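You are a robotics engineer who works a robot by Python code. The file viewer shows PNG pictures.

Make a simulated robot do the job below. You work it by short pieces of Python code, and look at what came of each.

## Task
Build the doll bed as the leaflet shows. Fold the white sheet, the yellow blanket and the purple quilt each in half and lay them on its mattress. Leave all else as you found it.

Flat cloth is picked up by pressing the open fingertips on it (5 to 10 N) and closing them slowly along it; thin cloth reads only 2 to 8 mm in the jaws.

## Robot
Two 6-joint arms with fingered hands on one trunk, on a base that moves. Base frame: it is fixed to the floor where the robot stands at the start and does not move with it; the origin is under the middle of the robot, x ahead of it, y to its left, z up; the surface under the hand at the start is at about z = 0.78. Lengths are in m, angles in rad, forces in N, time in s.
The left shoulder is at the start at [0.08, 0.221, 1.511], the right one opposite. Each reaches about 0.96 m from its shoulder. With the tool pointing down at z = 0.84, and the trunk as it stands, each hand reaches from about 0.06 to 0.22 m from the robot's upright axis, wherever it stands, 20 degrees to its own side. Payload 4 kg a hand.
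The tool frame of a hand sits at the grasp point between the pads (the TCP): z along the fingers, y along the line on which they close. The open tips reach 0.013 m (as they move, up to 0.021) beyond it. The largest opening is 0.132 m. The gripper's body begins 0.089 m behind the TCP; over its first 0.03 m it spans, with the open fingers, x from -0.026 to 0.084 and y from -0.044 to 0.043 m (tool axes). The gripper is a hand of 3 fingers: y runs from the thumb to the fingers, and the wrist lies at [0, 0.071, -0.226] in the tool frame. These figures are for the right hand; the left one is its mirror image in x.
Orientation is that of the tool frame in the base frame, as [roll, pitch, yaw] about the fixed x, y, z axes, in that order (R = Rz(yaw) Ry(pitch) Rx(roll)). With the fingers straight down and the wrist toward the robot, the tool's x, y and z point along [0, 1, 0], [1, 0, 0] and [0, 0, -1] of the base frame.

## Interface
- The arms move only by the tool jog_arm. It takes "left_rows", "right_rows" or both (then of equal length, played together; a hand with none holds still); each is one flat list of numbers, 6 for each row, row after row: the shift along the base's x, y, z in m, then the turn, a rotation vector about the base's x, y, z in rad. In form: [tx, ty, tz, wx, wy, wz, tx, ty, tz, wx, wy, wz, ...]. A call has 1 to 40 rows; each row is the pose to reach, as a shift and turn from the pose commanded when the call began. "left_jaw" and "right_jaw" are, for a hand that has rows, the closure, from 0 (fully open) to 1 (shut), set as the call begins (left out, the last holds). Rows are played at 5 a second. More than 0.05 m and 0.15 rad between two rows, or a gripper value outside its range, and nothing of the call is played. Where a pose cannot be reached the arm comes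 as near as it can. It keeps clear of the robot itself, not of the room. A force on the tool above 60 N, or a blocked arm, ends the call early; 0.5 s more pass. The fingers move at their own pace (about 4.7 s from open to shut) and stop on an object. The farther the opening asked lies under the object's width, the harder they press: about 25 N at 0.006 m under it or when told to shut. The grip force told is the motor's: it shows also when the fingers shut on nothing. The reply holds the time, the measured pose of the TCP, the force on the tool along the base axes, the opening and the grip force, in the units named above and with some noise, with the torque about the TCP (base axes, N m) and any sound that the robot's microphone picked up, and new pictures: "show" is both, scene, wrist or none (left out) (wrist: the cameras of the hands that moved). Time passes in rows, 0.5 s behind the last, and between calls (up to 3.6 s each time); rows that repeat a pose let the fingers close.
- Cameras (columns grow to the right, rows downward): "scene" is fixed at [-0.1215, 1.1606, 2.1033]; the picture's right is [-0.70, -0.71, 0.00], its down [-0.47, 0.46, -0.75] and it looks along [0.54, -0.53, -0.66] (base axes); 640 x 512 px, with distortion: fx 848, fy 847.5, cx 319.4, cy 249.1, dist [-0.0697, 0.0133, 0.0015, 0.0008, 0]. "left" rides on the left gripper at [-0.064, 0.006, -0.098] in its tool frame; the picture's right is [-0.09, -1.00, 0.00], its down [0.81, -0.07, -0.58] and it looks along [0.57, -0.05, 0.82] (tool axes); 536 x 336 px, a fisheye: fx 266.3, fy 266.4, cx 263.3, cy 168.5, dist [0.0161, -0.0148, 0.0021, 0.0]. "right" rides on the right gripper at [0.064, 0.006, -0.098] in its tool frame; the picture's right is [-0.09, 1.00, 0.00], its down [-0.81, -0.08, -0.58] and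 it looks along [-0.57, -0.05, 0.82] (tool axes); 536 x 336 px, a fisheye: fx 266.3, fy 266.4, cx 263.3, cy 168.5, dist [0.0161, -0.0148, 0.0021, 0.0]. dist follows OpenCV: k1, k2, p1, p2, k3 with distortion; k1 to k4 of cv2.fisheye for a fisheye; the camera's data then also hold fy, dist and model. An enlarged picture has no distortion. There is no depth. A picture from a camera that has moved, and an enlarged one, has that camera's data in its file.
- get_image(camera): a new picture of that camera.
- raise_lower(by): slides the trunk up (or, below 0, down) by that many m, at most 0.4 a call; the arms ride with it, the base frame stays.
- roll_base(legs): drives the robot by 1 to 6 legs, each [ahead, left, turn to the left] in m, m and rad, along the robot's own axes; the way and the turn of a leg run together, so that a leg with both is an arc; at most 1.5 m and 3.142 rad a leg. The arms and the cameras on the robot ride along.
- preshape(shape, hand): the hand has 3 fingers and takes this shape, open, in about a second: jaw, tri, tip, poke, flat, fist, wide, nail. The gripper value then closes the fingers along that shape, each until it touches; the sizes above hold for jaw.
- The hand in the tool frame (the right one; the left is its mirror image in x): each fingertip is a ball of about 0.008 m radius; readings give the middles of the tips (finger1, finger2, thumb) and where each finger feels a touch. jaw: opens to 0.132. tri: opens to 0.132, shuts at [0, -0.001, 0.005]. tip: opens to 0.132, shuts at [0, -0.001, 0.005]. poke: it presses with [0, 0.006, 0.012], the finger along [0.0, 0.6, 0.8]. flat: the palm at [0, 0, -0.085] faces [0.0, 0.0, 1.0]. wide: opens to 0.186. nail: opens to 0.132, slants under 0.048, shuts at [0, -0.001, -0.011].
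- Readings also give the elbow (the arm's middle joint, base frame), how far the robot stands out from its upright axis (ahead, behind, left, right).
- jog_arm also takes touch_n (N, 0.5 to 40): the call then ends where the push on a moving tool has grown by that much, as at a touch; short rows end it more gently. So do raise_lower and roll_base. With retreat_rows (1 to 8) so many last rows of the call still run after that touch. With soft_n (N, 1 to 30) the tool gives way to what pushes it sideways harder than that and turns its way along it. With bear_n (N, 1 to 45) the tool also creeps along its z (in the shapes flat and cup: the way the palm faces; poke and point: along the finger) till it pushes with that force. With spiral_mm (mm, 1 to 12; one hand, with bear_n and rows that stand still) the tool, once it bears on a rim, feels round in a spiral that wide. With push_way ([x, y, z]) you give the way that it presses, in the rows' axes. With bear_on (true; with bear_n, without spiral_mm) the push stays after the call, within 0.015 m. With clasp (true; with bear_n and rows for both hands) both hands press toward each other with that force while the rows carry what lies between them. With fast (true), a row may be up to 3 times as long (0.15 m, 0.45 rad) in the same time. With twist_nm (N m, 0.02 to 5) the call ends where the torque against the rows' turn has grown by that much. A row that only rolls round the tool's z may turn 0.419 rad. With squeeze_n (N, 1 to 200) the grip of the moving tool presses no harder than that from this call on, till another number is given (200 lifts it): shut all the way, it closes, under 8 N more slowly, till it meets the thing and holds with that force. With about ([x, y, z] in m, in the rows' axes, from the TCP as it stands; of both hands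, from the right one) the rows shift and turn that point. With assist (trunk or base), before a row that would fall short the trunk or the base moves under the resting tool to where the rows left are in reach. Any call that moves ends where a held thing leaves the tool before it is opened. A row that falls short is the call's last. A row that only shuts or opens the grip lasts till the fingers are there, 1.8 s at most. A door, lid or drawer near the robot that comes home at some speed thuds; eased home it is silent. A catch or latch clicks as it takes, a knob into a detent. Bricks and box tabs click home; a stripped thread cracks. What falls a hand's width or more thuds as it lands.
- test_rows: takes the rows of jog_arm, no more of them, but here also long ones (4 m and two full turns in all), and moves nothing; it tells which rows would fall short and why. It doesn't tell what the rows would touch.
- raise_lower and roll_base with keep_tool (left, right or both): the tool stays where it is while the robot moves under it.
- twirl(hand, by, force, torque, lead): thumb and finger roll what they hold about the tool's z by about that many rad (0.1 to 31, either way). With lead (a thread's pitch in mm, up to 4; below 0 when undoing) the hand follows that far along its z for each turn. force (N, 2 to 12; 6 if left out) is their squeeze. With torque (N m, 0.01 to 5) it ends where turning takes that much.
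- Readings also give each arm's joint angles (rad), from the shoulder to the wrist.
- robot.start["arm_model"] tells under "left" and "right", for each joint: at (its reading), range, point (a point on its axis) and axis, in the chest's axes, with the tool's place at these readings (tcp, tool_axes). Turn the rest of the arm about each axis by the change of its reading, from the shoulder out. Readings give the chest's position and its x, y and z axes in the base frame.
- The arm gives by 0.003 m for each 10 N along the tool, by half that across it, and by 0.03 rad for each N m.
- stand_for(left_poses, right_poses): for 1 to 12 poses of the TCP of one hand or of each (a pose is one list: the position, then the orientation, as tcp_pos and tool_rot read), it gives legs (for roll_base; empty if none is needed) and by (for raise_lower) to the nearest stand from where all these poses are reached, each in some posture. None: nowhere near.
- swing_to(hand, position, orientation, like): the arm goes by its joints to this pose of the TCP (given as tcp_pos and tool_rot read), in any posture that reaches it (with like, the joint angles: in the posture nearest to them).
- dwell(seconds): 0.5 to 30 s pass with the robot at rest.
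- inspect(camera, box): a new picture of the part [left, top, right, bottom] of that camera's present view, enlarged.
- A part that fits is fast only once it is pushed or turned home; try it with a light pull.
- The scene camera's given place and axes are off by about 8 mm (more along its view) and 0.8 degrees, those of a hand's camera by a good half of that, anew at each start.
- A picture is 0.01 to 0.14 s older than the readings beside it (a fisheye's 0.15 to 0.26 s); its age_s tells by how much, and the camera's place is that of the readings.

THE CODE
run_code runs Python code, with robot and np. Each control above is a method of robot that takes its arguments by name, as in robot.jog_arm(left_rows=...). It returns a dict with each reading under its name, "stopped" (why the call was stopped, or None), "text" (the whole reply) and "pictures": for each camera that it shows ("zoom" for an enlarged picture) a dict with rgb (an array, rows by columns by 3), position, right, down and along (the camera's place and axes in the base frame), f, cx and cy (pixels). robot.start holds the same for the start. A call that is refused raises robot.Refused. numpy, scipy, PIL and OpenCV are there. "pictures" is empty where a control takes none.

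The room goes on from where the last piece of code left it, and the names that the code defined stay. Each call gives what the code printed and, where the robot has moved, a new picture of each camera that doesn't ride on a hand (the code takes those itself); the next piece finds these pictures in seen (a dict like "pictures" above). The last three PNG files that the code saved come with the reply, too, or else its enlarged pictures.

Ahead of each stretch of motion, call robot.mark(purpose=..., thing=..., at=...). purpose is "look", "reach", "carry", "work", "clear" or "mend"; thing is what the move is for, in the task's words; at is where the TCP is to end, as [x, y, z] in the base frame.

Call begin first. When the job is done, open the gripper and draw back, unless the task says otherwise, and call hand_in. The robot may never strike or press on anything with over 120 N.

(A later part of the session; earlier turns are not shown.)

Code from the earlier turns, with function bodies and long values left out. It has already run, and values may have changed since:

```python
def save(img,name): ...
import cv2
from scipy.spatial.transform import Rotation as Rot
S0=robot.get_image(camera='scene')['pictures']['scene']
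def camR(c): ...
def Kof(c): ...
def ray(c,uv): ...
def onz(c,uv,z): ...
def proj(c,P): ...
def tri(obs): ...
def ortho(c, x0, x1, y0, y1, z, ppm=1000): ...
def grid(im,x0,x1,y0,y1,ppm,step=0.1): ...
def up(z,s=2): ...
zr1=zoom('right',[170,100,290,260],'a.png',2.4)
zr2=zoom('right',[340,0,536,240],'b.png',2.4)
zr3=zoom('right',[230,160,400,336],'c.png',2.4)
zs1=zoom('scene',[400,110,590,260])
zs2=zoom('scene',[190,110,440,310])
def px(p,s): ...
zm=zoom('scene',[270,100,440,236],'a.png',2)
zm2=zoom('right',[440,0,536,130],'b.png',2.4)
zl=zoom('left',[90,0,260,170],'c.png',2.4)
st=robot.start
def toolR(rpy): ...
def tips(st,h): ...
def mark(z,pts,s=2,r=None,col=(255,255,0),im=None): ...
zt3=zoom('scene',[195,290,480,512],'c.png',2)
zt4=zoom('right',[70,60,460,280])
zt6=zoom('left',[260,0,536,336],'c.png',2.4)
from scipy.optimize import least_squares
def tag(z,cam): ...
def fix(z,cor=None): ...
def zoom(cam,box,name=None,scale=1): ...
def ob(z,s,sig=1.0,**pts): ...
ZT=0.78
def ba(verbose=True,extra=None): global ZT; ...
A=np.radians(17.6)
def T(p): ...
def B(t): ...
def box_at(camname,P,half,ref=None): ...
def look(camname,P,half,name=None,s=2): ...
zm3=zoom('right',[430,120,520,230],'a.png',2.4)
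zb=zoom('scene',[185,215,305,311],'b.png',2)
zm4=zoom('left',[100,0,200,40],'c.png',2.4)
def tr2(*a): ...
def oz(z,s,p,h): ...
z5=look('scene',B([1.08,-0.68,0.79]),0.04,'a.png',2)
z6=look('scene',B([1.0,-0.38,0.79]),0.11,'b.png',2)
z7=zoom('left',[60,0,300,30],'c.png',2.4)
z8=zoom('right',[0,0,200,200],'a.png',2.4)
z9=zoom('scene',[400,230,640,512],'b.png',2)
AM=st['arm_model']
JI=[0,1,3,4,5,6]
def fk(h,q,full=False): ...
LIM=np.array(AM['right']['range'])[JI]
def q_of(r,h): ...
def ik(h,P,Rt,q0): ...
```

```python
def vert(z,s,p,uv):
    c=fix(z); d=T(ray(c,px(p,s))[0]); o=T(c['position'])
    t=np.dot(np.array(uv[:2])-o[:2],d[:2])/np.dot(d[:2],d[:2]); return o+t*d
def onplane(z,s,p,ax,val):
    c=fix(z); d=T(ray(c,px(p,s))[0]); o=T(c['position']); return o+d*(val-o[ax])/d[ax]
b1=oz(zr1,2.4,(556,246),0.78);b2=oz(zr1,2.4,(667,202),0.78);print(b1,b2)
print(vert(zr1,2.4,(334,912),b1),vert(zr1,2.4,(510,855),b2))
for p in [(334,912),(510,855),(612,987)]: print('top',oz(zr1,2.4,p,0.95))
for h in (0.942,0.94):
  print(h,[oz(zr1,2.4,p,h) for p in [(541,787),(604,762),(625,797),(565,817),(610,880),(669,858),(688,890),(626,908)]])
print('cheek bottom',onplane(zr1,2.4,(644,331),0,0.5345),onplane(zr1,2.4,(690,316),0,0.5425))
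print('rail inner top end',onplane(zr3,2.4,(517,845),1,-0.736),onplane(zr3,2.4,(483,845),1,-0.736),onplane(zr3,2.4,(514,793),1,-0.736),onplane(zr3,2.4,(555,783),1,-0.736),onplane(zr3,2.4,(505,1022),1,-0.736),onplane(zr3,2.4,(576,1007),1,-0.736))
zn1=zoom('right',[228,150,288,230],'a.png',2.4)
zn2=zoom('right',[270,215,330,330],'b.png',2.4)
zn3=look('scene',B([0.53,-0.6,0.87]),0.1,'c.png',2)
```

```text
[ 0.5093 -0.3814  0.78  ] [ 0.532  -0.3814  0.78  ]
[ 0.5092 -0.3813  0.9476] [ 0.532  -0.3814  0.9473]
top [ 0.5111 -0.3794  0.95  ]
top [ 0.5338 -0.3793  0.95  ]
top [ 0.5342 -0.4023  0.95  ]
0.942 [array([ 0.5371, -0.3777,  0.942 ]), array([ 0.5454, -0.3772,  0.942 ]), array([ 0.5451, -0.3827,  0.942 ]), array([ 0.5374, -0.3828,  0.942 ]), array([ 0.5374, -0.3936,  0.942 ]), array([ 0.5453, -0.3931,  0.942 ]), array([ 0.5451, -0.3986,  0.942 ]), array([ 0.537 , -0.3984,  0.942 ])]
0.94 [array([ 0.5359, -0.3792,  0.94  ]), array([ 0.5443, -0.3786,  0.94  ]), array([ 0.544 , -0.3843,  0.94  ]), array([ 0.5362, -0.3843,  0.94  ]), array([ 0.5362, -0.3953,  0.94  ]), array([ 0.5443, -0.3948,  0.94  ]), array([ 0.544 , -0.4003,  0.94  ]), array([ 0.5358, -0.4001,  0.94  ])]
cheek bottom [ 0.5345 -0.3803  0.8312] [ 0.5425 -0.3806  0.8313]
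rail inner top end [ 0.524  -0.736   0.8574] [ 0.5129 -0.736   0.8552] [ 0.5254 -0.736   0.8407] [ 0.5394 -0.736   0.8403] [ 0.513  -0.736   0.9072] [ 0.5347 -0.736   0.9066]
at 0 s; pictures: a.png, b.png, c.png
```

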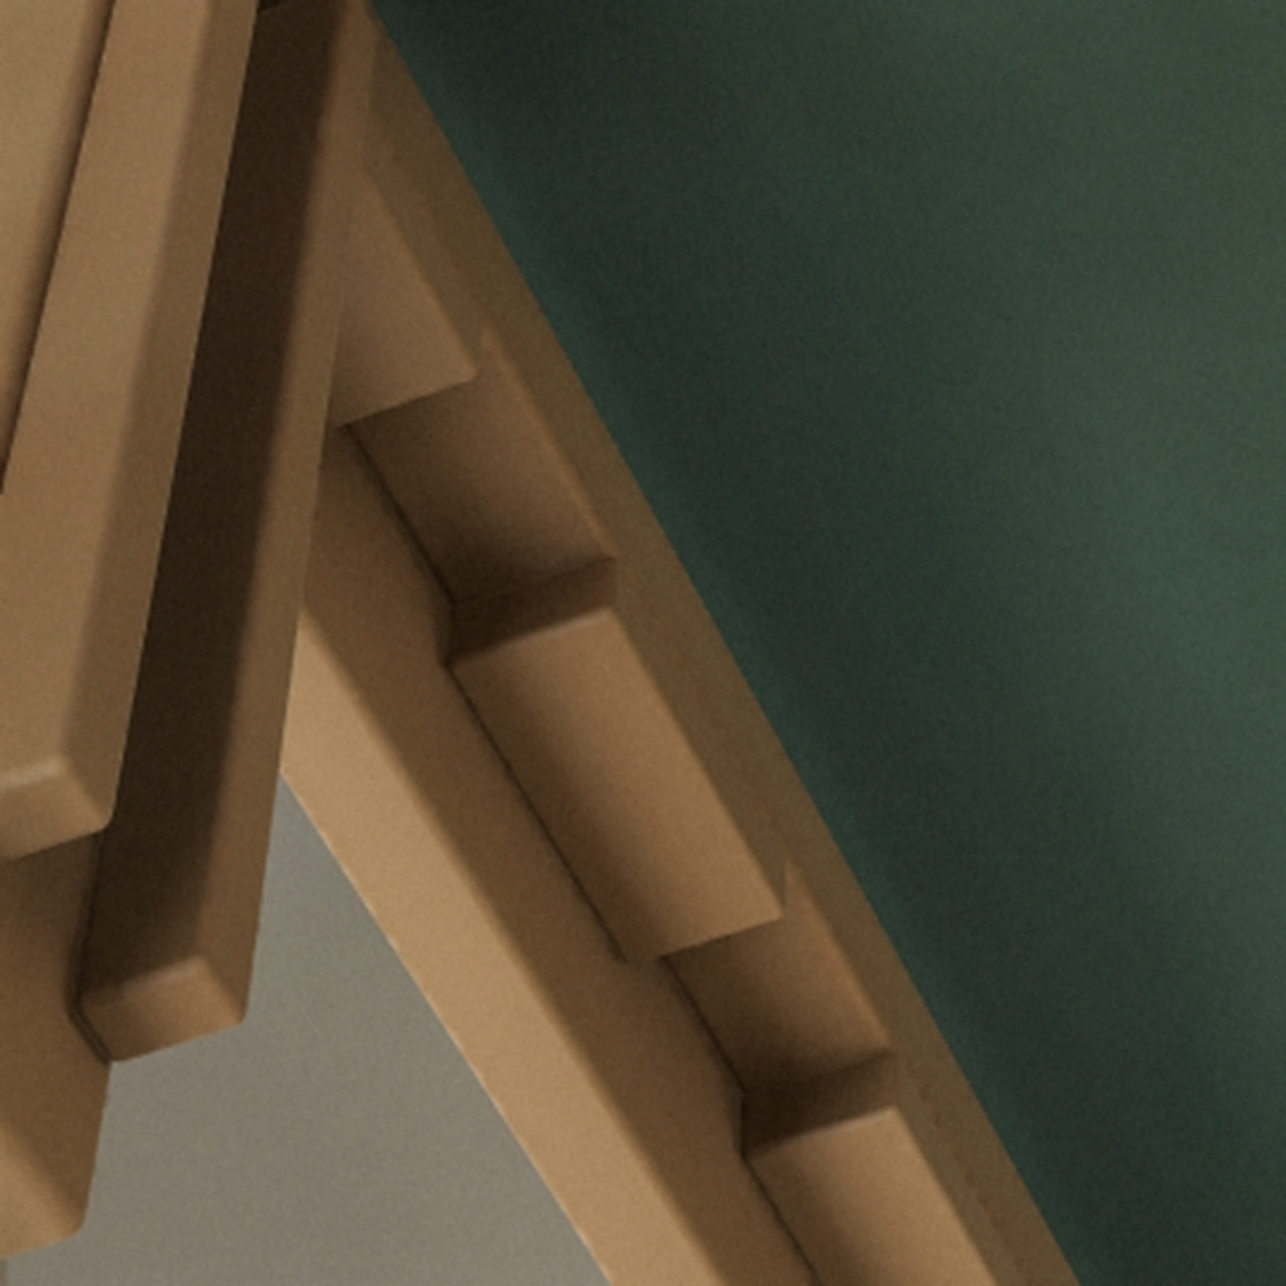

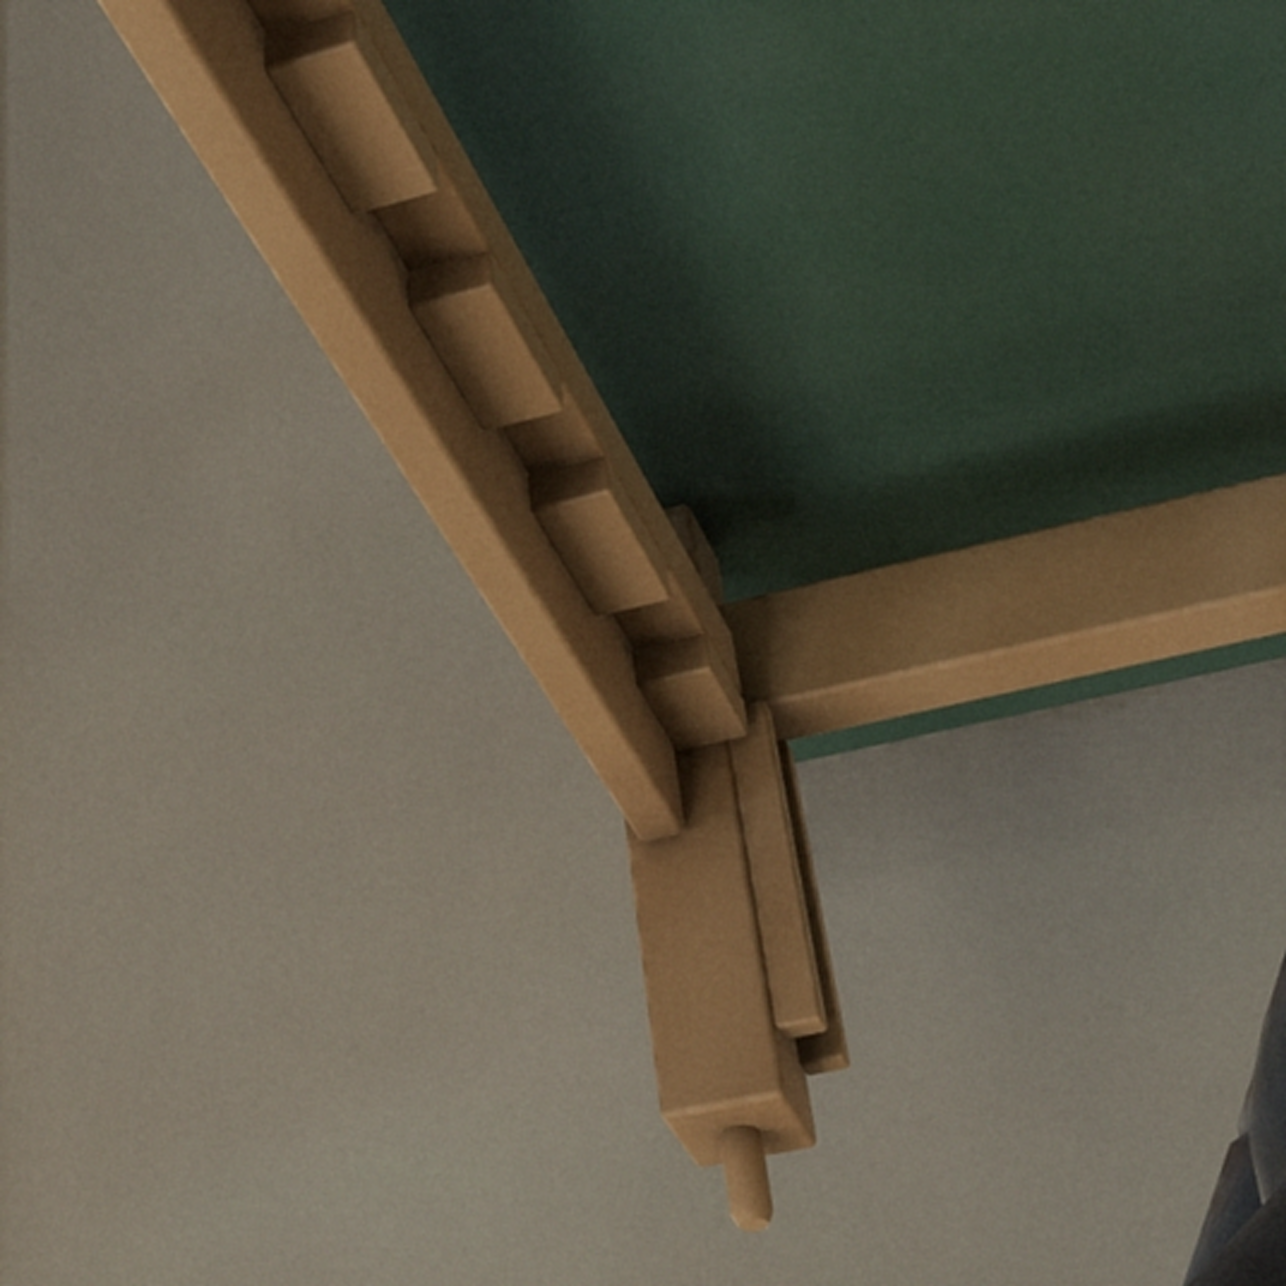

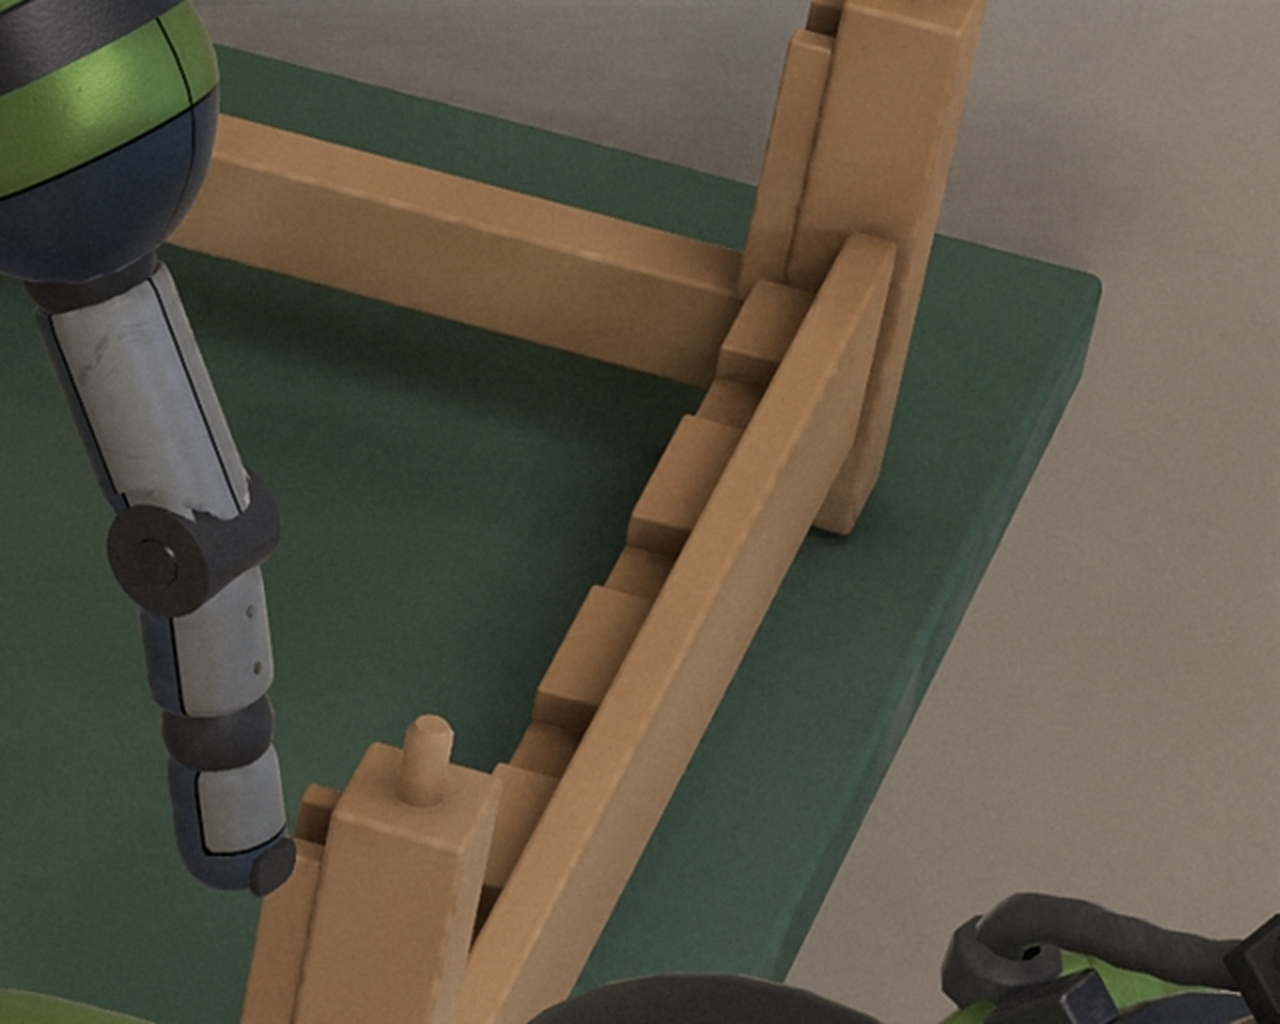

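```python
from scipy.ndimage import map_coordinates, gaussian_filter
def Rz(a): return Rot.from_rotvec([0,0,a]).as_matrix()
FP=dict(u=0.632,v=-0.570,yaw=0.003,z=0.78,pa=0.110,pb=0.1785,pw=0.012,hL=0.168,hR=0.125,gw=0.005,gt=0.006,gd=0.009,gdrop=0.011,eh=0.05,eb=0.026,et=0.008,ri=0.108,ro=0.120,rh=0.076,rb=0.03,li=0.094,lh=0.052,lb=0.04,bh=0.060,nw=0.028,npitch=0.066,peg=0.018)
def frame_boxes(p):
    bx=[]
    def add(a0,a1,b0,b1,h0,h1): bx.append(((a0+a1)/2,(b0+b1)/2,(h0+h1)/2,abs(a1-a0)/2,abs(b1-b0)/2,abs(h1-h0)/2))
    for sa in (-1,1):
        for sb,H in ((1,p['hL']),(-1,p['hR'])):
            a,b,w=sa*p['pa'],sb*p['pb'],p['pw']
            add(a-w,a+w,b-w,b+w,0,H)
            for sg in (-1,1): add(a-sa*w,a-sa*(w+p['gd']),b+sg*p['gw'],b+sg*(p['gw']+p['gt']),p['eh'],H-p['gdrop'])
        L=p['pb']-p['pw']
        add(sa*p['ri'],sa*p['ro'],-L,L,p['rb'],p['rh'])
        add(sa*p['li'],sa*p['ri'],-L,L,p['lb'],p['lh'])
        e=[-L]+[k*p['npitch']+s*p['nw']/2 for k in range(-2,3) for s in (-1,1)]+[L]
        for i in range(6): add(sa*p['li'],sa*p['ri'],e[2*i],e[2*i+1],p['lh'],p['bh'])
    for sb in (-1,1): add(-p['pa']+p['pw'],p['pa']-p['pw'],sb*p['pb']-p['et'],sb*p['pb']+p['et'],p['eb'],p['eh'])
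    R=Rz(A+p['yaw']); o=B([p['u'],p['v'],p['z']])
    return [(o+R@np.array(b[:3]),np.array(b[3:]),R) for b in bx]
def FL(a,b,h,p=None):
    p=p or FP; return B([p['u'],p['v'],p['z']])+Rz(A+p['yaw'])@np.array([a,b,h])
EDG=[(ax,s1,s2) for ax in range(3) for s1 in (-1,1) for s2 in (-1,1)]
RND=0.0004
def edge_samples(boxes,step=0.004):
    I=[];Lc=[];D=[]
    for i,(c,h,R) in enumerate(boxes):
        for ax,s1,s2 in EDG:
            n=max(1,int((2*h[ax]-0.003)/step)); o=[k for k in range(3) if k!=ax]
            for t in (np.arange(n)+0.5)/n*2-1:
                l=np.zeros(3); l[ax]=t*(1-0.0015/h[ax]); l[o[0]]=s1; l[o[1]]=s2
                I.append(i);Lc.append(l);D.append(ax)
    return np.array(I),np.array(Lc),np.array(D)
def sample_pts(boxes,I,Lc):
    C=np.array([b[0] for b in boxes]);H=np.array([b[1] for b in boxes])-RND;R=np.array([b[2] for b in boxes])
    return C[I]+np.einsum('nij,nj->ni',R[I],Lc*H[I])
def blocked(o,P,boxes,shr=0.0006):
    d=P-o; out=np.zeros(len(P),bool)
    for c,h,R in boxes:
        ol=(o-c)@R; dl=d@R; hh=h-shr
        with np.errstate(divide='ignore',invalid='ignore'):
            t1=(-hh-ol)/dl;t2=(hh-ol)/dl
        tn=np.minimum(t1,t2).max(1);tf=np.maximum(t1,t2).min(1)
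        out|=(tn<tf)&(tn<1)&(tf>0)
    return out
def pproj(c,P):
    Q=(P-c['position'])@np.array([c['right'],c['down'],c['along']]).T
    return np.c_[Q[:,0]/Q[:,2]*c['f']+c['cx'],Q[:,1]/Q[:,2]*c['f']+c['cy']],Q[:,2]
def vis_samples(z,boxes,occ=(),step=0.004):
    c=fix(z); I,Lc,D=edge_samples(boxes,step); P=sample_pts(boxes,I,Lc)
    ok=~blocked(c['position'],P,list(boxes)+list(occ))
    # drop edges that touch another box
    for j,(cc,h,R) in enumerate(boxes):
        ins=np.all(np.abs((P-cc)@R)<h+0.0008,axis=1)&(I!=j); ok&=~ins
    uv,dep=pproj(c,P); Hh,W=z['rgb'].shape[:2]
    ok&=(dep>0.02)&(uv[:,0]>6)&(uv[:,0]<W-6)&(uv[:,1]>6)&(uv[:,1]<Hh-6)
    I,Lc,D,P,uv,dep=I[ok],Lc[ok],D[ok],P[ok],uv[ok],dep[ok]
    dirs=np.array([boxes[i][2][:,d] for i,d in zip(I,D)]).reshape(-1,3)
    t=pproj(c,P+0.001*dirs)[0]-uv; t/=np.linalg.norm(t,axis=1)[:,None]+1e-12
    return I,Lc,P,uv,np.c_[-t[:,1],t[:,0]],dep
def overlay(z,boxes,s=2.4,occ=(),im=None,col=(0,255,255),step=0.002):
    if im is None: im=up(z,s).copy()
    I,Lc,P,uv,n,dep=vis_samples(z,boxes,occ,step)
    for p in (uv+0.5)*s-0.5: cv2.circle(im,(int(round(p[0]*16)),int(round(p[1]*16))),16,col,-1,cv2.LINE_AA,4)
    return im
def woodish(rgb):
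    r,g,b=[rgb[...,k].astype(float) for k in range(3)]
    return (r>1.15*g)&(r>1.4*b)
def match(z,boxes,rng,occ=(),colour=woodish,step=0.004):
    I,Lc,P,uv,n,dep=vis_samples(z,boxes,occ,step)
    if len(I)==0: return None
    if 'sm' not in z: z['sm']=gaussian_filter(np.log(z['rgb'].astype(float)+12),(0.7,0.7,0))
    w=np.clip(rng*z['f']/dep,2,25)
    ss=np.linspace(-1,1,41); tt=np.c_[n[:,1],-n[:,0]]
    def prof(off):
        out=0
        for k in (-1.5,0,1.5):
            X=uv[:,None,:]+n[:,None,:]*(ss[None,:]*w[:,None]+off)[...,None]+k*tt[:,None,:]
            out=out+np.stack([map_coordinates(z['sm'][...,ch],[X[...,1],X[...,0]],order=1,mode='nearest') for ch in range(3)],-1)
        return out/3
    pa,pb=prof(0.7),prof(-0.7)
    g=np.linalg.norm(pa-pb,axis=-1)
    k=np.argmax(g*(1-0.4*ss**2),1); ar=np.arange(len(k)); 
    wts=np.maximum(g-0.7*g[ar,k][:,None],0)*(np.abs(np.arange(41)[None]-k[:,None])<=np.maximum(2,30/w)[:,None])
    off=(wts*ss).sum(1)/(wts.sum(1)+1e-12)*w
    tgt=uv+n*off[:,None]
    def colat(d):
        X=np.round(tgt+n*d).astype(int); Hh,W=z['rgb'].shape[:2]
        return colour(z['rgb'][np.clip(X[:,1],0,Hh-1),np.clip(X[:,0],0,W-1)])
    ok=(g[ar,k]>0.07)&(k>1)&(k<39)&(colat(2.5)|colat(-2.5))
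    return dict(z=z,I=I[ok],Lc=Lc[ok],tgt=tgt[ok],n=n[ok],dep=dep[ok])
def fit(model,p,free,zs,rngs=(0.004,0.0025,0.0015,0.0012),occ=(),colour=woodish,prior=0.004,verbose=True,step=0.004):
    p=dict(p); p0=dict(p)
    for rng in rngs:
        bx=model(p); ms=[m for m in (match(z,bx,rng,occ,colour,step) for z in zs) if m is not None and len(m['I'])]
        cs=[fix(m['z']) for m in ms]
        def f(x):
            q=dict(p); q.update(zip(free,x)); b=model(q); r=[]
            for m,c in zip(ms,cs):
                uv,_=pproj(c,sample_pts(b,m['I'],m['Lc']))
                sg=np.hypot(0.5,0.0003*c['f']/m['dep'])
                r.append(((uv-m['tgt'])*m['n']).sum(1)/sg)
            r.append(np.array([(q[k]-p0[k])/(prior*(10 if k in('yaw','rx','ry','rz') else 1)) for k in free]))
            return np.concatenate(r)
        s=least_squares(f,[p[k] for k in free],loss='cauchy',x_scale=0.001,diff_step=None)
        p.update(zip(free,s.x))
    if verbose: print('n',[len(m['I']) for m in ms],'med',np.round(np.median(np.abs(s.fun)),2),{k:round(float(p[k]),4) for k in free})
    return p
zsF=[zr1,zr3,zn1,zn2,zt4,zm3]
FP1=fit(frame_boxes,FP,[k for k in FP if k not in('z','peg')],zsF)
bx=frame_boxes(FP1)
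save(overlay(zr1,bx),'a.png');save(overlay(zn2,bx),'b.png');save(overlay(zs1,bx,2),'c.png')
```

```text
n [526, 662, 235, 471, 1151, 37] med 0.28 {'u': 0.6323, 'v': -0.5737, 'yaw': 0.0033, 'pa': 0.1109, 'pb': 0.1818, 'pw': 0.012, 'hL': 0.1685, 'hR': 0.1235, 'gw': 0.0048, 'gt': 0.0008, 'gd': 0.0094, 'gdrop': 0.0115, 'eh': 0.0478, 'eb': 0.0236, 'et': 0.0085, 'ri': 0.1089, 'ro': 0.1189, 'rh': 0.0759, 'rb': 0.03, 'li': 0.0937, 'lh': 0.0485, 'lb': 0.0329, 'bh': 0.0564, 'nw': 0.0251, 'npitch': 0.0646}
at 0 s; pictures: a.png, b.png, c.png
```

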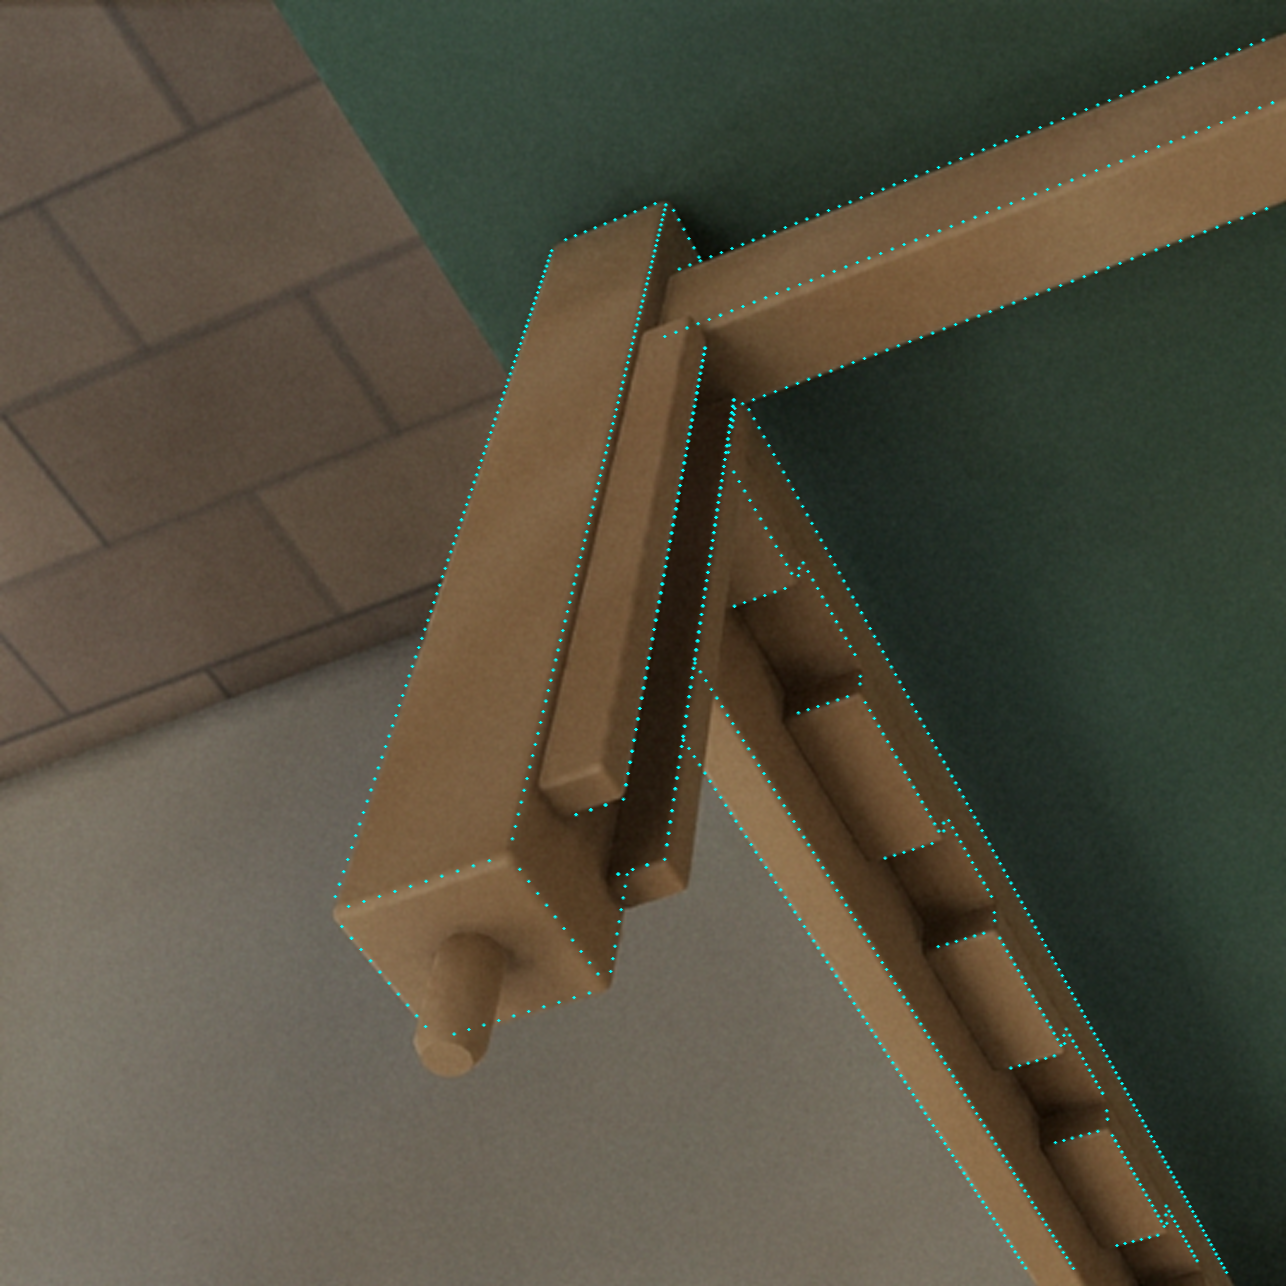

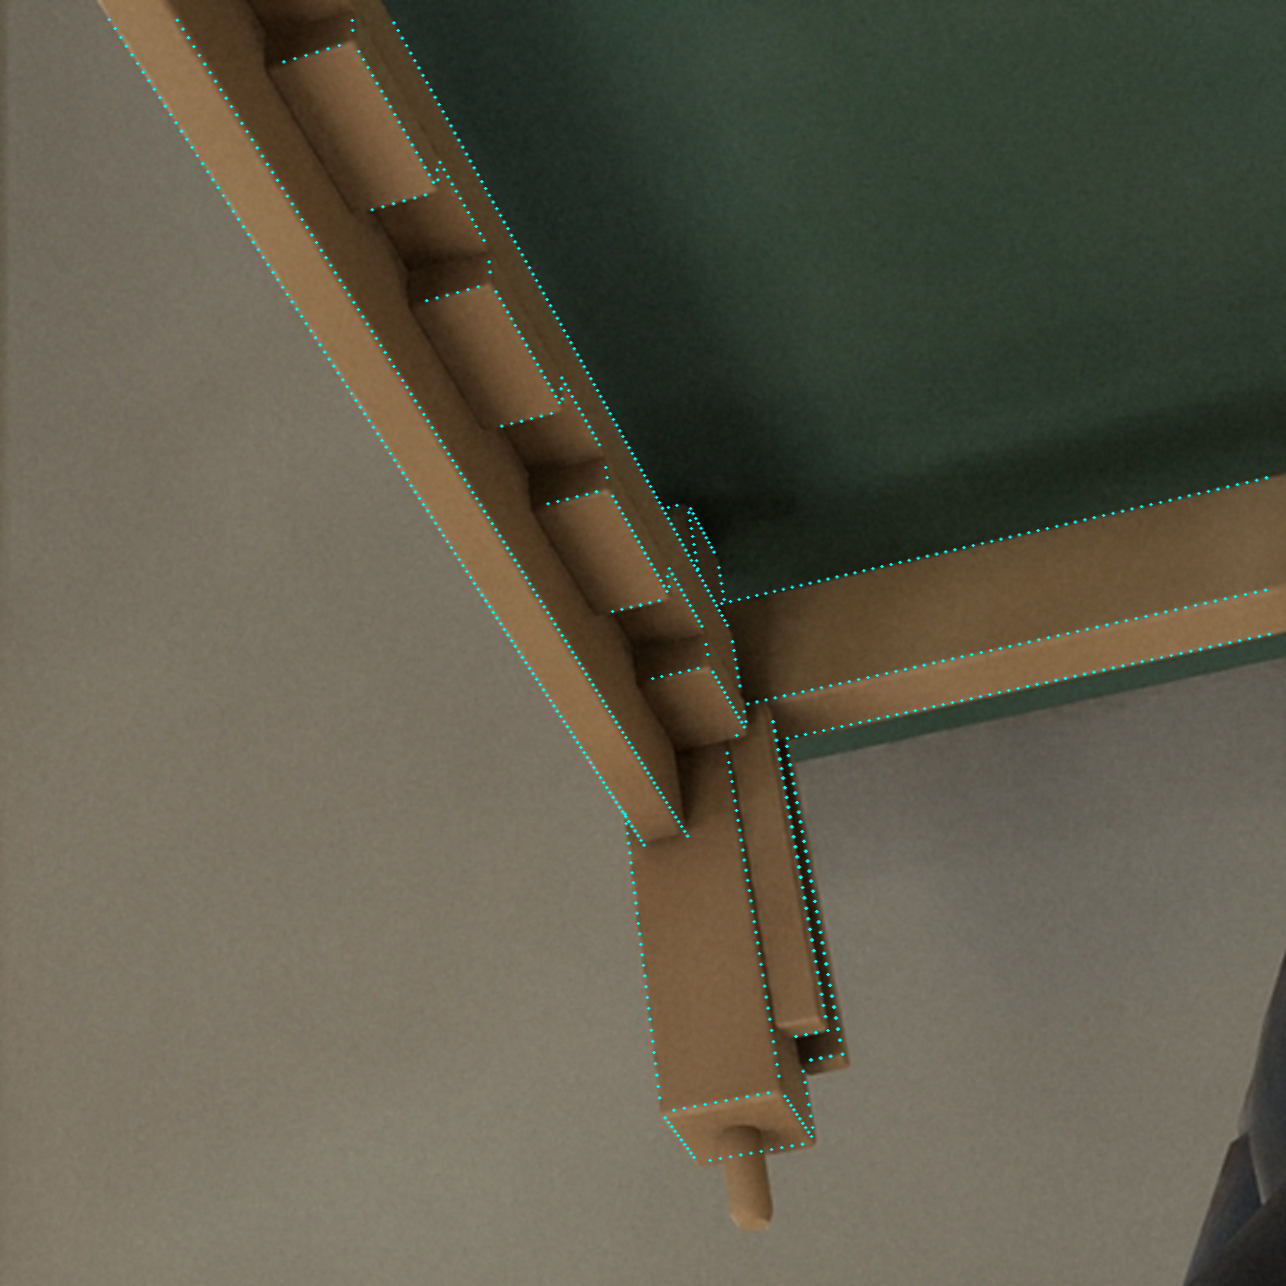

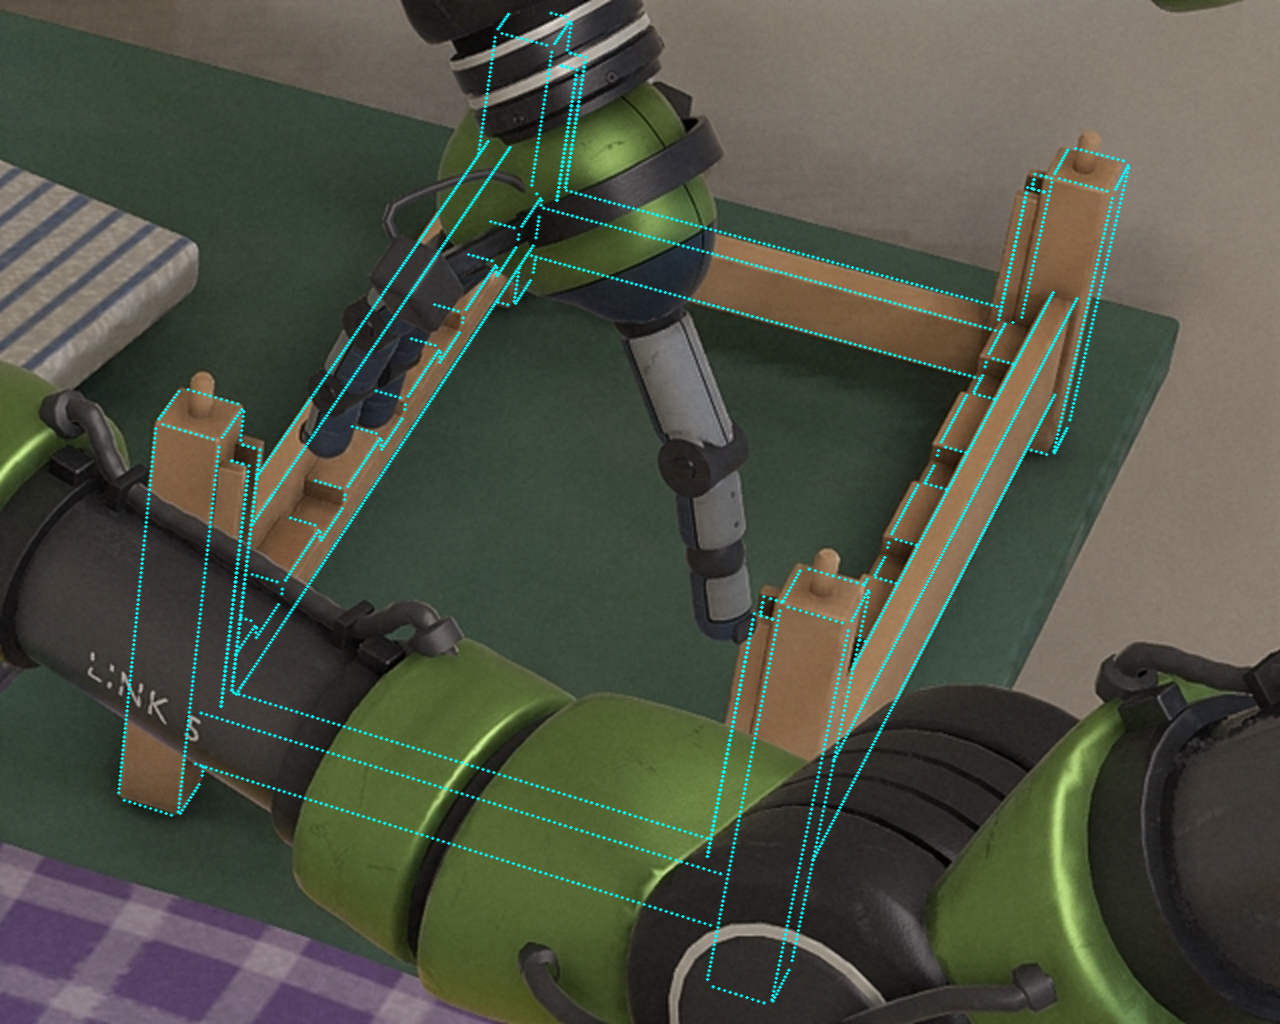

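```python
FP=dict(FP1); FP['gt']=0.006
def slat_model(p):
    R=Rz(A+p['yaw'])@Rot.from_rotvec([p.get('rx',0),p.get('ry',0),0]).as_matrix()
    return [(B([p['u'],p['v'],p['z']]),np.array([p['L'],p['W'],p['H']])/2,R)]
def slat_tab(p):
    q=dict(p); q['z']=ZT+p['H']/2; return slat_model(q)
SL={'A':dict(u=0.943,v=-0.276,yaw=-0.115),'B':dict(u=0.972,v=-0.200,yaw=0.177),'C':dict(u=1.046,v=-0.137,yaw=0.008),'D':dict(u=0.831,v=0.135,yaw=np.pi/2+0.018),'E':dict(u=0.971,v=-0.687,yaw=0.0)}
for k in SL: SL[k].update(z=0.785,L=0.217,W=0.024,H=0.011)
zD=zoom('left',[270,100,340,260]); zDs=look('scene',B([0.83,0.135,0.785]),0.1)
tag(zb,'scene')
for k,zs in dict(A=[zm2,z7,z6,zr2],B=[zm2,z7,zb,zs2],C=[zl,zm4,z7,zb],D=[zD,zDs]).items():
    SL[k]=fit(slat_tab,SL[k],['u','v','yaw','L','W','H'],zs)
save(overlay(zD,slat_tab(SL['D'])),'a.png')
save(overlay(z7,slat_tab(SL['B'])+slat_tab(SL['C'])+slat_tab(SL['A'])),'b.png')
print(tr2((zb,2,(983,482)),(zl,2.4,(778,647))),tr2((zb,2,(963,506)),(zl,2.4,(785,695))),tr2((zb,2,(989,660)),(zl,2.4,(936,618))))
print(tr2((zb,2,(798,465)),(zl,2.4,(678,1073))),tr2((zb,2,(777,487)),(zl,2.4,(688,1111))))
print([onplane(zb,2,p,1,-0.0605) for p in [(983,482),(778,322),(380,184),(989,660)]])
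print([onplane(zb,2,p,1,0.0093) for p in [(798,465),(582,297),(168,154),(823,865)]])
```

```text
n [172, 75, 102, 172] med 0.28 {'u': 0.9427, 'v': -0.2765, 'yaw': -0.124, 'L': 0.2173, 'W': 0.0249, 'H': 0.0099}
n [89, 177, 88, 177] med 0.38 {'u': 0.9713, 'v': -0.2003, 'yaw': 0.1807, 'L': 0.217, 'W': 0.025, 'H': 0.0105}
n [175, 165, 177, 108] med 0.3 {'u': 1.0453, 'v': -0.1374, 'yaw': 0.0092, 'L': 0.2174, 'W': 0.0247, 'H': 0.0104}
n [180, 180] med 0.15 {'u': 0.8309, 'v': 0.1357, 'yaw': 1.5892, 'L': 0.2165, 'W': 0.0245, 'H': 0.0113}
(array([ 0.9614, -0.0607,  0.8401]), array([0.0002, 0.0002])) (array([ 0.961 , -0.0514,  0.8418]), array([0.0004, 0.0004])) (array([ 0.9615, -0.0602,  0.7904]), array([0.0001, 0.0001]))
(array([0.9606, 0.0102, 0.9005]), array([0.0009, 0.0009])) (array([0.9608, 0.0181, 0.9012]), array([0.0006, 0.0006]))
[array([ 0.9613, -0.0605,  0.8406]), array([ 1.0093, -0.0605,  0.8652]), array([ 1.1068, -0.0605,  0.8646]), array([ 0.9616, -0.0605,  0.79  ])]
[array([0.9615, 0.0093, 0.9005]), array([1.0098, 0.0093, 0.9251]), array([1.1076, 0.0093, 0.9241]), array([0.9612, 0.0093, 0.7902])]
at 0 s; pictures: a.png, b.png
```

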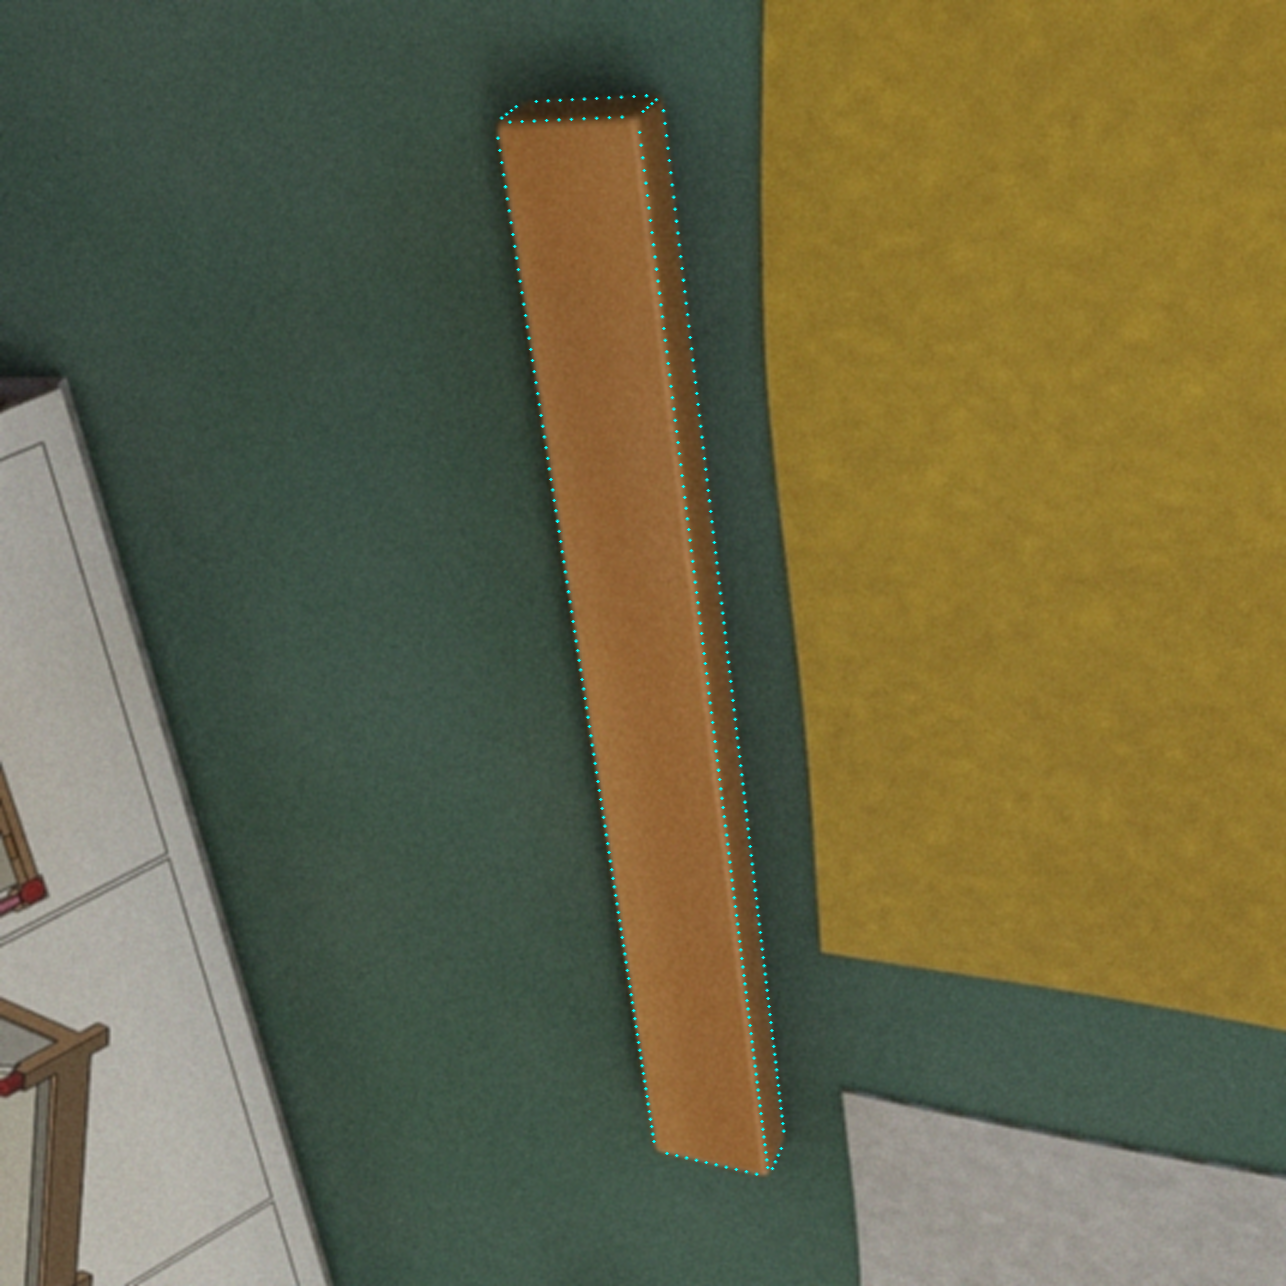

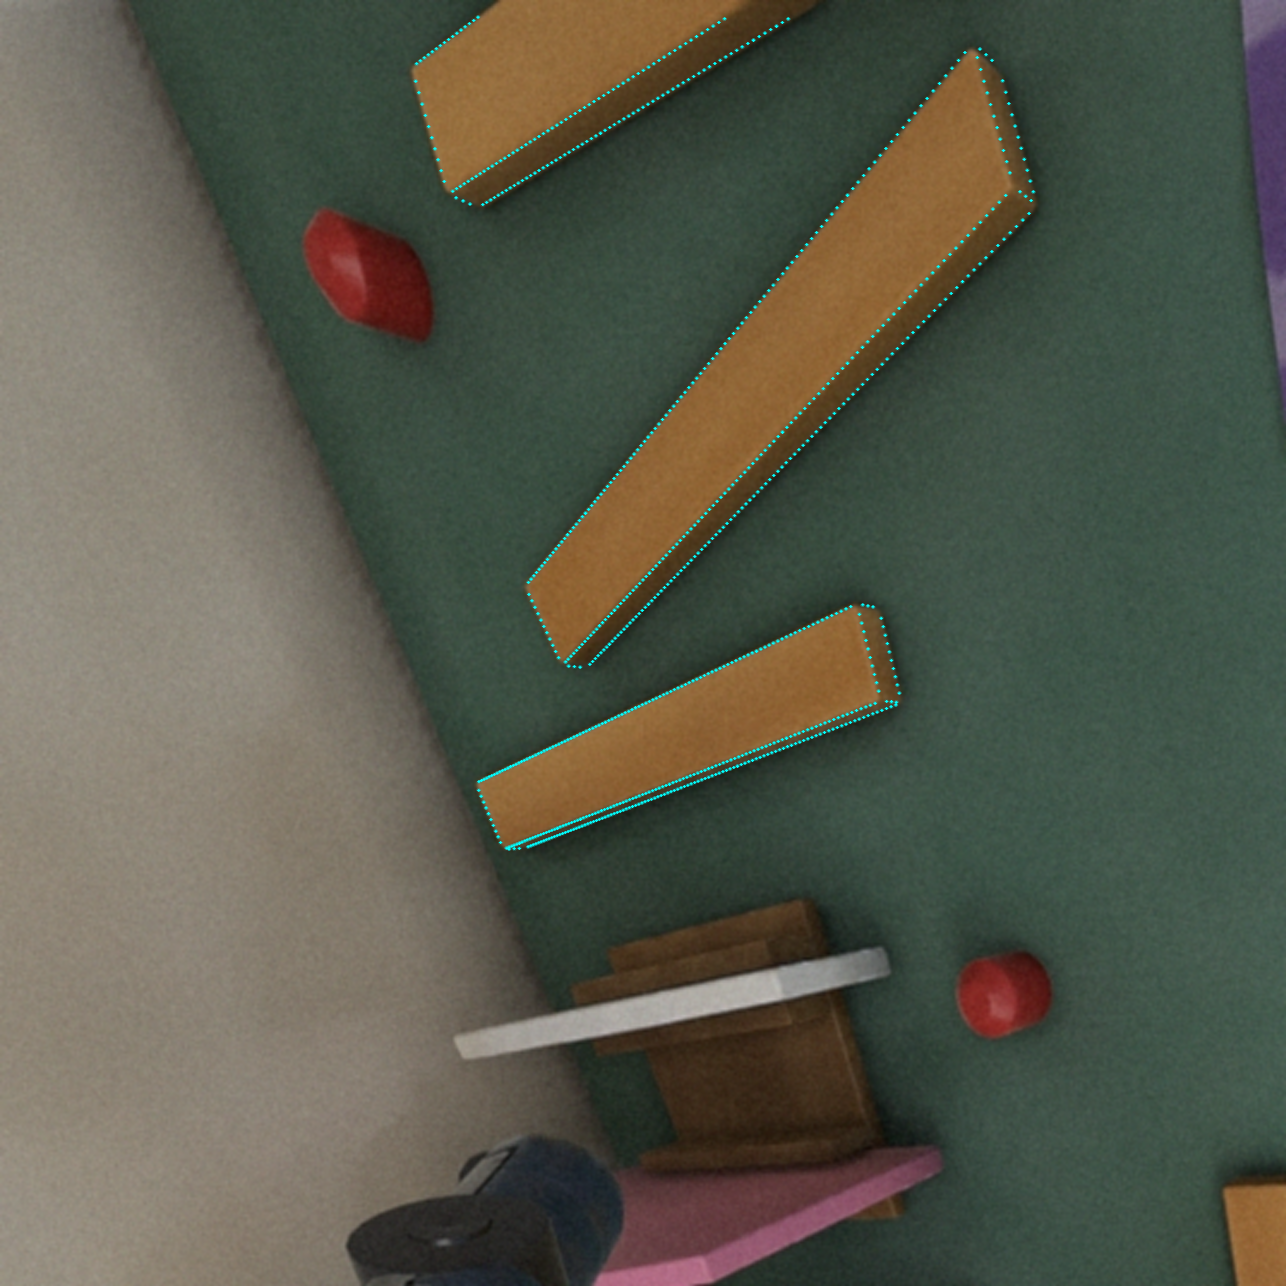

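```python
E0=np.array([0.0394,-0.3748]);W0=np.array([-0.0366,-0.3421]);L1=np.linalg.norm(E0);L2=np.linalg.norm(W0)
a1=np.arctan2(E0[0],-E0[1]);a2=np.arctan2(W0[0],-W0[1])
WT=np.array([0,0.0706,-0.2257])
RT0=np.array([[0,0.7634,0.6459],[1,0,0],[0,0.6459,-0.7634]])
def Ry(a): c,s=np.cos(a),np.sin(a); return np.array([[c,0,s],[0,1,0],[-s,0,c]])
def Rz(a): c,s=np.cos(a),np.sin(a); return np.array([[c,-s,0],[s,c,0],[0,0,1]])
def Rx(a): c,s=np.cos(a),np.sin(a); return np.array([[1,0,0],[0,c,-s],[0,s,c]])
def aik(h,P,R):
    """P,R in chest frame -> list of (q,margin,elbow,wrist)"""
    sg=1 if h=='left' else -1
    S=np.array([0.074,0.221*sg,0]); W=P+R@WT; d=W-S
    yaw=np.arctan2(d[1],d[0]); r=np.hypot(d[0],d[1]); D=np.hypot(r,d[2])
    if D>L1+L2-1e-4: return []
    bend=np.pi-np.arccos(np.clip((L1**2+L2**2-D*D)/(2*L1*L2),-1,1))
    al=np.arccos(np.clip((L1**2+D*D-L2**2)/(2*L1*D),-1,1))
    t1=np.arctan2(r,-d[2])-al; q1=t1-a1; q3=t1+bend-a2-q1
    Rf=Rz(yaw)@Ry(-(q1+q3)); M=Rf.T@R@RT0.T
    E=S+Rz(yaw)@np.array([L1*np.sin(t1),0,-L1*np.cos(t1)])
    out=[]
    b=np.arccos(np.clip(M[2,2],-1,1))
    for s in (1,-1):
        aa=np.arctan2(s*M[1,2],s*M[0,2]); cc=np.arctan2(s*M[2,1],-s*M[2,0])
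        q=np.array([sg*yaw,q1,q3,sg*aa,-s*b,sg*cc])
        m=np.minimum(q-LIM[:,0],LIM[:,1]-q); m[2]=min(m[2],bend-0.15)
        out.append((q,m.min(),E,W))
    return out
for h in ('left','right'):
    P,R=fk(h,q_of(st,h)); print(q_of(st,h),[ (np.round(o[0],3),round(o[1],2)) for o in aik(h,P,R)])
def down(psi,tilt=0,roll=0):
    """table-frame tool axes: psi = direction of tool y from +u; tilt about tool y, roll about tool x"""
    y=np.array([np.cos(psi),np.sin(psi),0]); z=np.array([0,0,-1.]); x=np.cross(y,z)
    return np.array([x,y,z]).T@Ry(tilt)@Rx(roll)
def reach(h,base,Pt,Rt,branch=0):
    u,v,th,zc=base; Rb=Rz(th); o=np.array([u,v,zc])+Rb@[0.006,0,0]
    s=aik(h,Rb.T@(np.array(Pt)-o),Rb.T@Rt)
    if not s: return None
    q,m,E,W=s[branch] if branch is not None else max(s,key=lambda a:a[1])
    return q,m,o+Rb@E,o+Rb@W
def rep(h,base,tg,branch=0):
    for n,(P,R) in tg.items():
        r=reach(h,base,P,R,branch)
        print(f'{n:8s}', 'out' if r is None else f'm={r[1]:.2f} q={np.round(r[0],2)} elbow={np.round(r[2],2)} wrist={np.round(r[3],2)}')
h2=np.pi/2
NV=[FP['v']+k*FP['npitch'] for k in (2,1,0,-1,-2)]
def slat_targets(ps):
    tg={k:([SL[k]['u'],SL[k]['v'],0.794],down(ps+SL[k]['yaw'])) for k in 'ABC'}
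    for i in (0,2,4): tg['n%d'%i]=([FP['u'],NV[i],0.842],down(ps)); tg['n%dup'%i]=([FP['u'],NV[i],0.92],down(ps))
    return tg
for h,ps in (('right',h2),('right',-h2),('left',h2),('left',-h2)):
    tg=slat_targets(ps); best=[]
    for u in np.arange(0.2,0.46,0.03):
      for v in np.arange(-0.55,0.2,0.05):
        for th in (-0.6,-0.3,0,0.3):
          for zc in (1.15,1.2,1.25,1.3,1.35):
            m=9
            for P,R in tg.values():
                r=reach(h,(u,v,th,zc),P,R)
                if r is None: m=-9;break
                m=min(m,r[1],(r[0][0]+1.0))
                if m<0.05:break
            if m>0.05: best.append((round(m,2),round(u,2),round(v,2),th,zc))
    print(h,ps,sorted(best)[::-1][:6])
```

```text
[ 0.     0.639  0.991 -0.002 -1.826  0.002] [(array([-0.001,  0.639,  0.992, -0.002, -1.828,  0.003]), np.float64(0.18)), (array([-0.001,  0.639,  0.992,  3.139,  1.828, -3.139]), np.float64(-0.28))]
[-0.15   1.044  0.281  0.106 -2.014  0.162] [(array([-0.149,  1.04 ,  0.291,  0.106, -2.02 ,  0.162]), np.float64(-0.07)), (array([-0.149,  1.04 ,  0.291, -3.035,  2.02 , -2.98 ]), np.float64(-0.17))]
right 1.5707963267948966 [(np.float64(0.23), np.float64(0.41), np.float64(0.15), -0.3, 1.35), (np.float64(0.23), np.float64(0.35), np.float64(0.05), 0, 1.35), (np.float64(0.23), np.float64(0.32), np.float64(0.15), 0, 1.3), (np.float64(0.23), np.float64(0.32), np.float64(0.1), 0, 1.3), (np.float64(0.23), np.float64(0.26), np.float64(0.15), 0.3, 1.3), (np.float64(0.23), np.float64(0.26), np.float64(0.1), 0.3, 1.3)]
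right -1.5707963267948966 []
left 1.5707963267948966 [(np.float64(0.23), np.float64(0.23), np.float64(-0.2), -0.6, 1.35), (np.float64(0.23), np.float64(0.23), np.float64(-0.25), -0.6, 1.35), (np.float64(0.22), np.float64(0.2), np.float64(-0.15), -0.6, 1.25), (np.float64(0.21), np.float64(0.23), np.float64(-0.15), -0.6, 1.3), (np.float64(0.2), np.float64(0.23), np.float64(-0.2), -0.6, 1.3), (np.float64(0.2), np.float64(0.23), np.float64(-0.25), -0.6, 1.3)]
left -1.5707963267948966 []
at 0 s; pictures: none, as the robot has not moved
```

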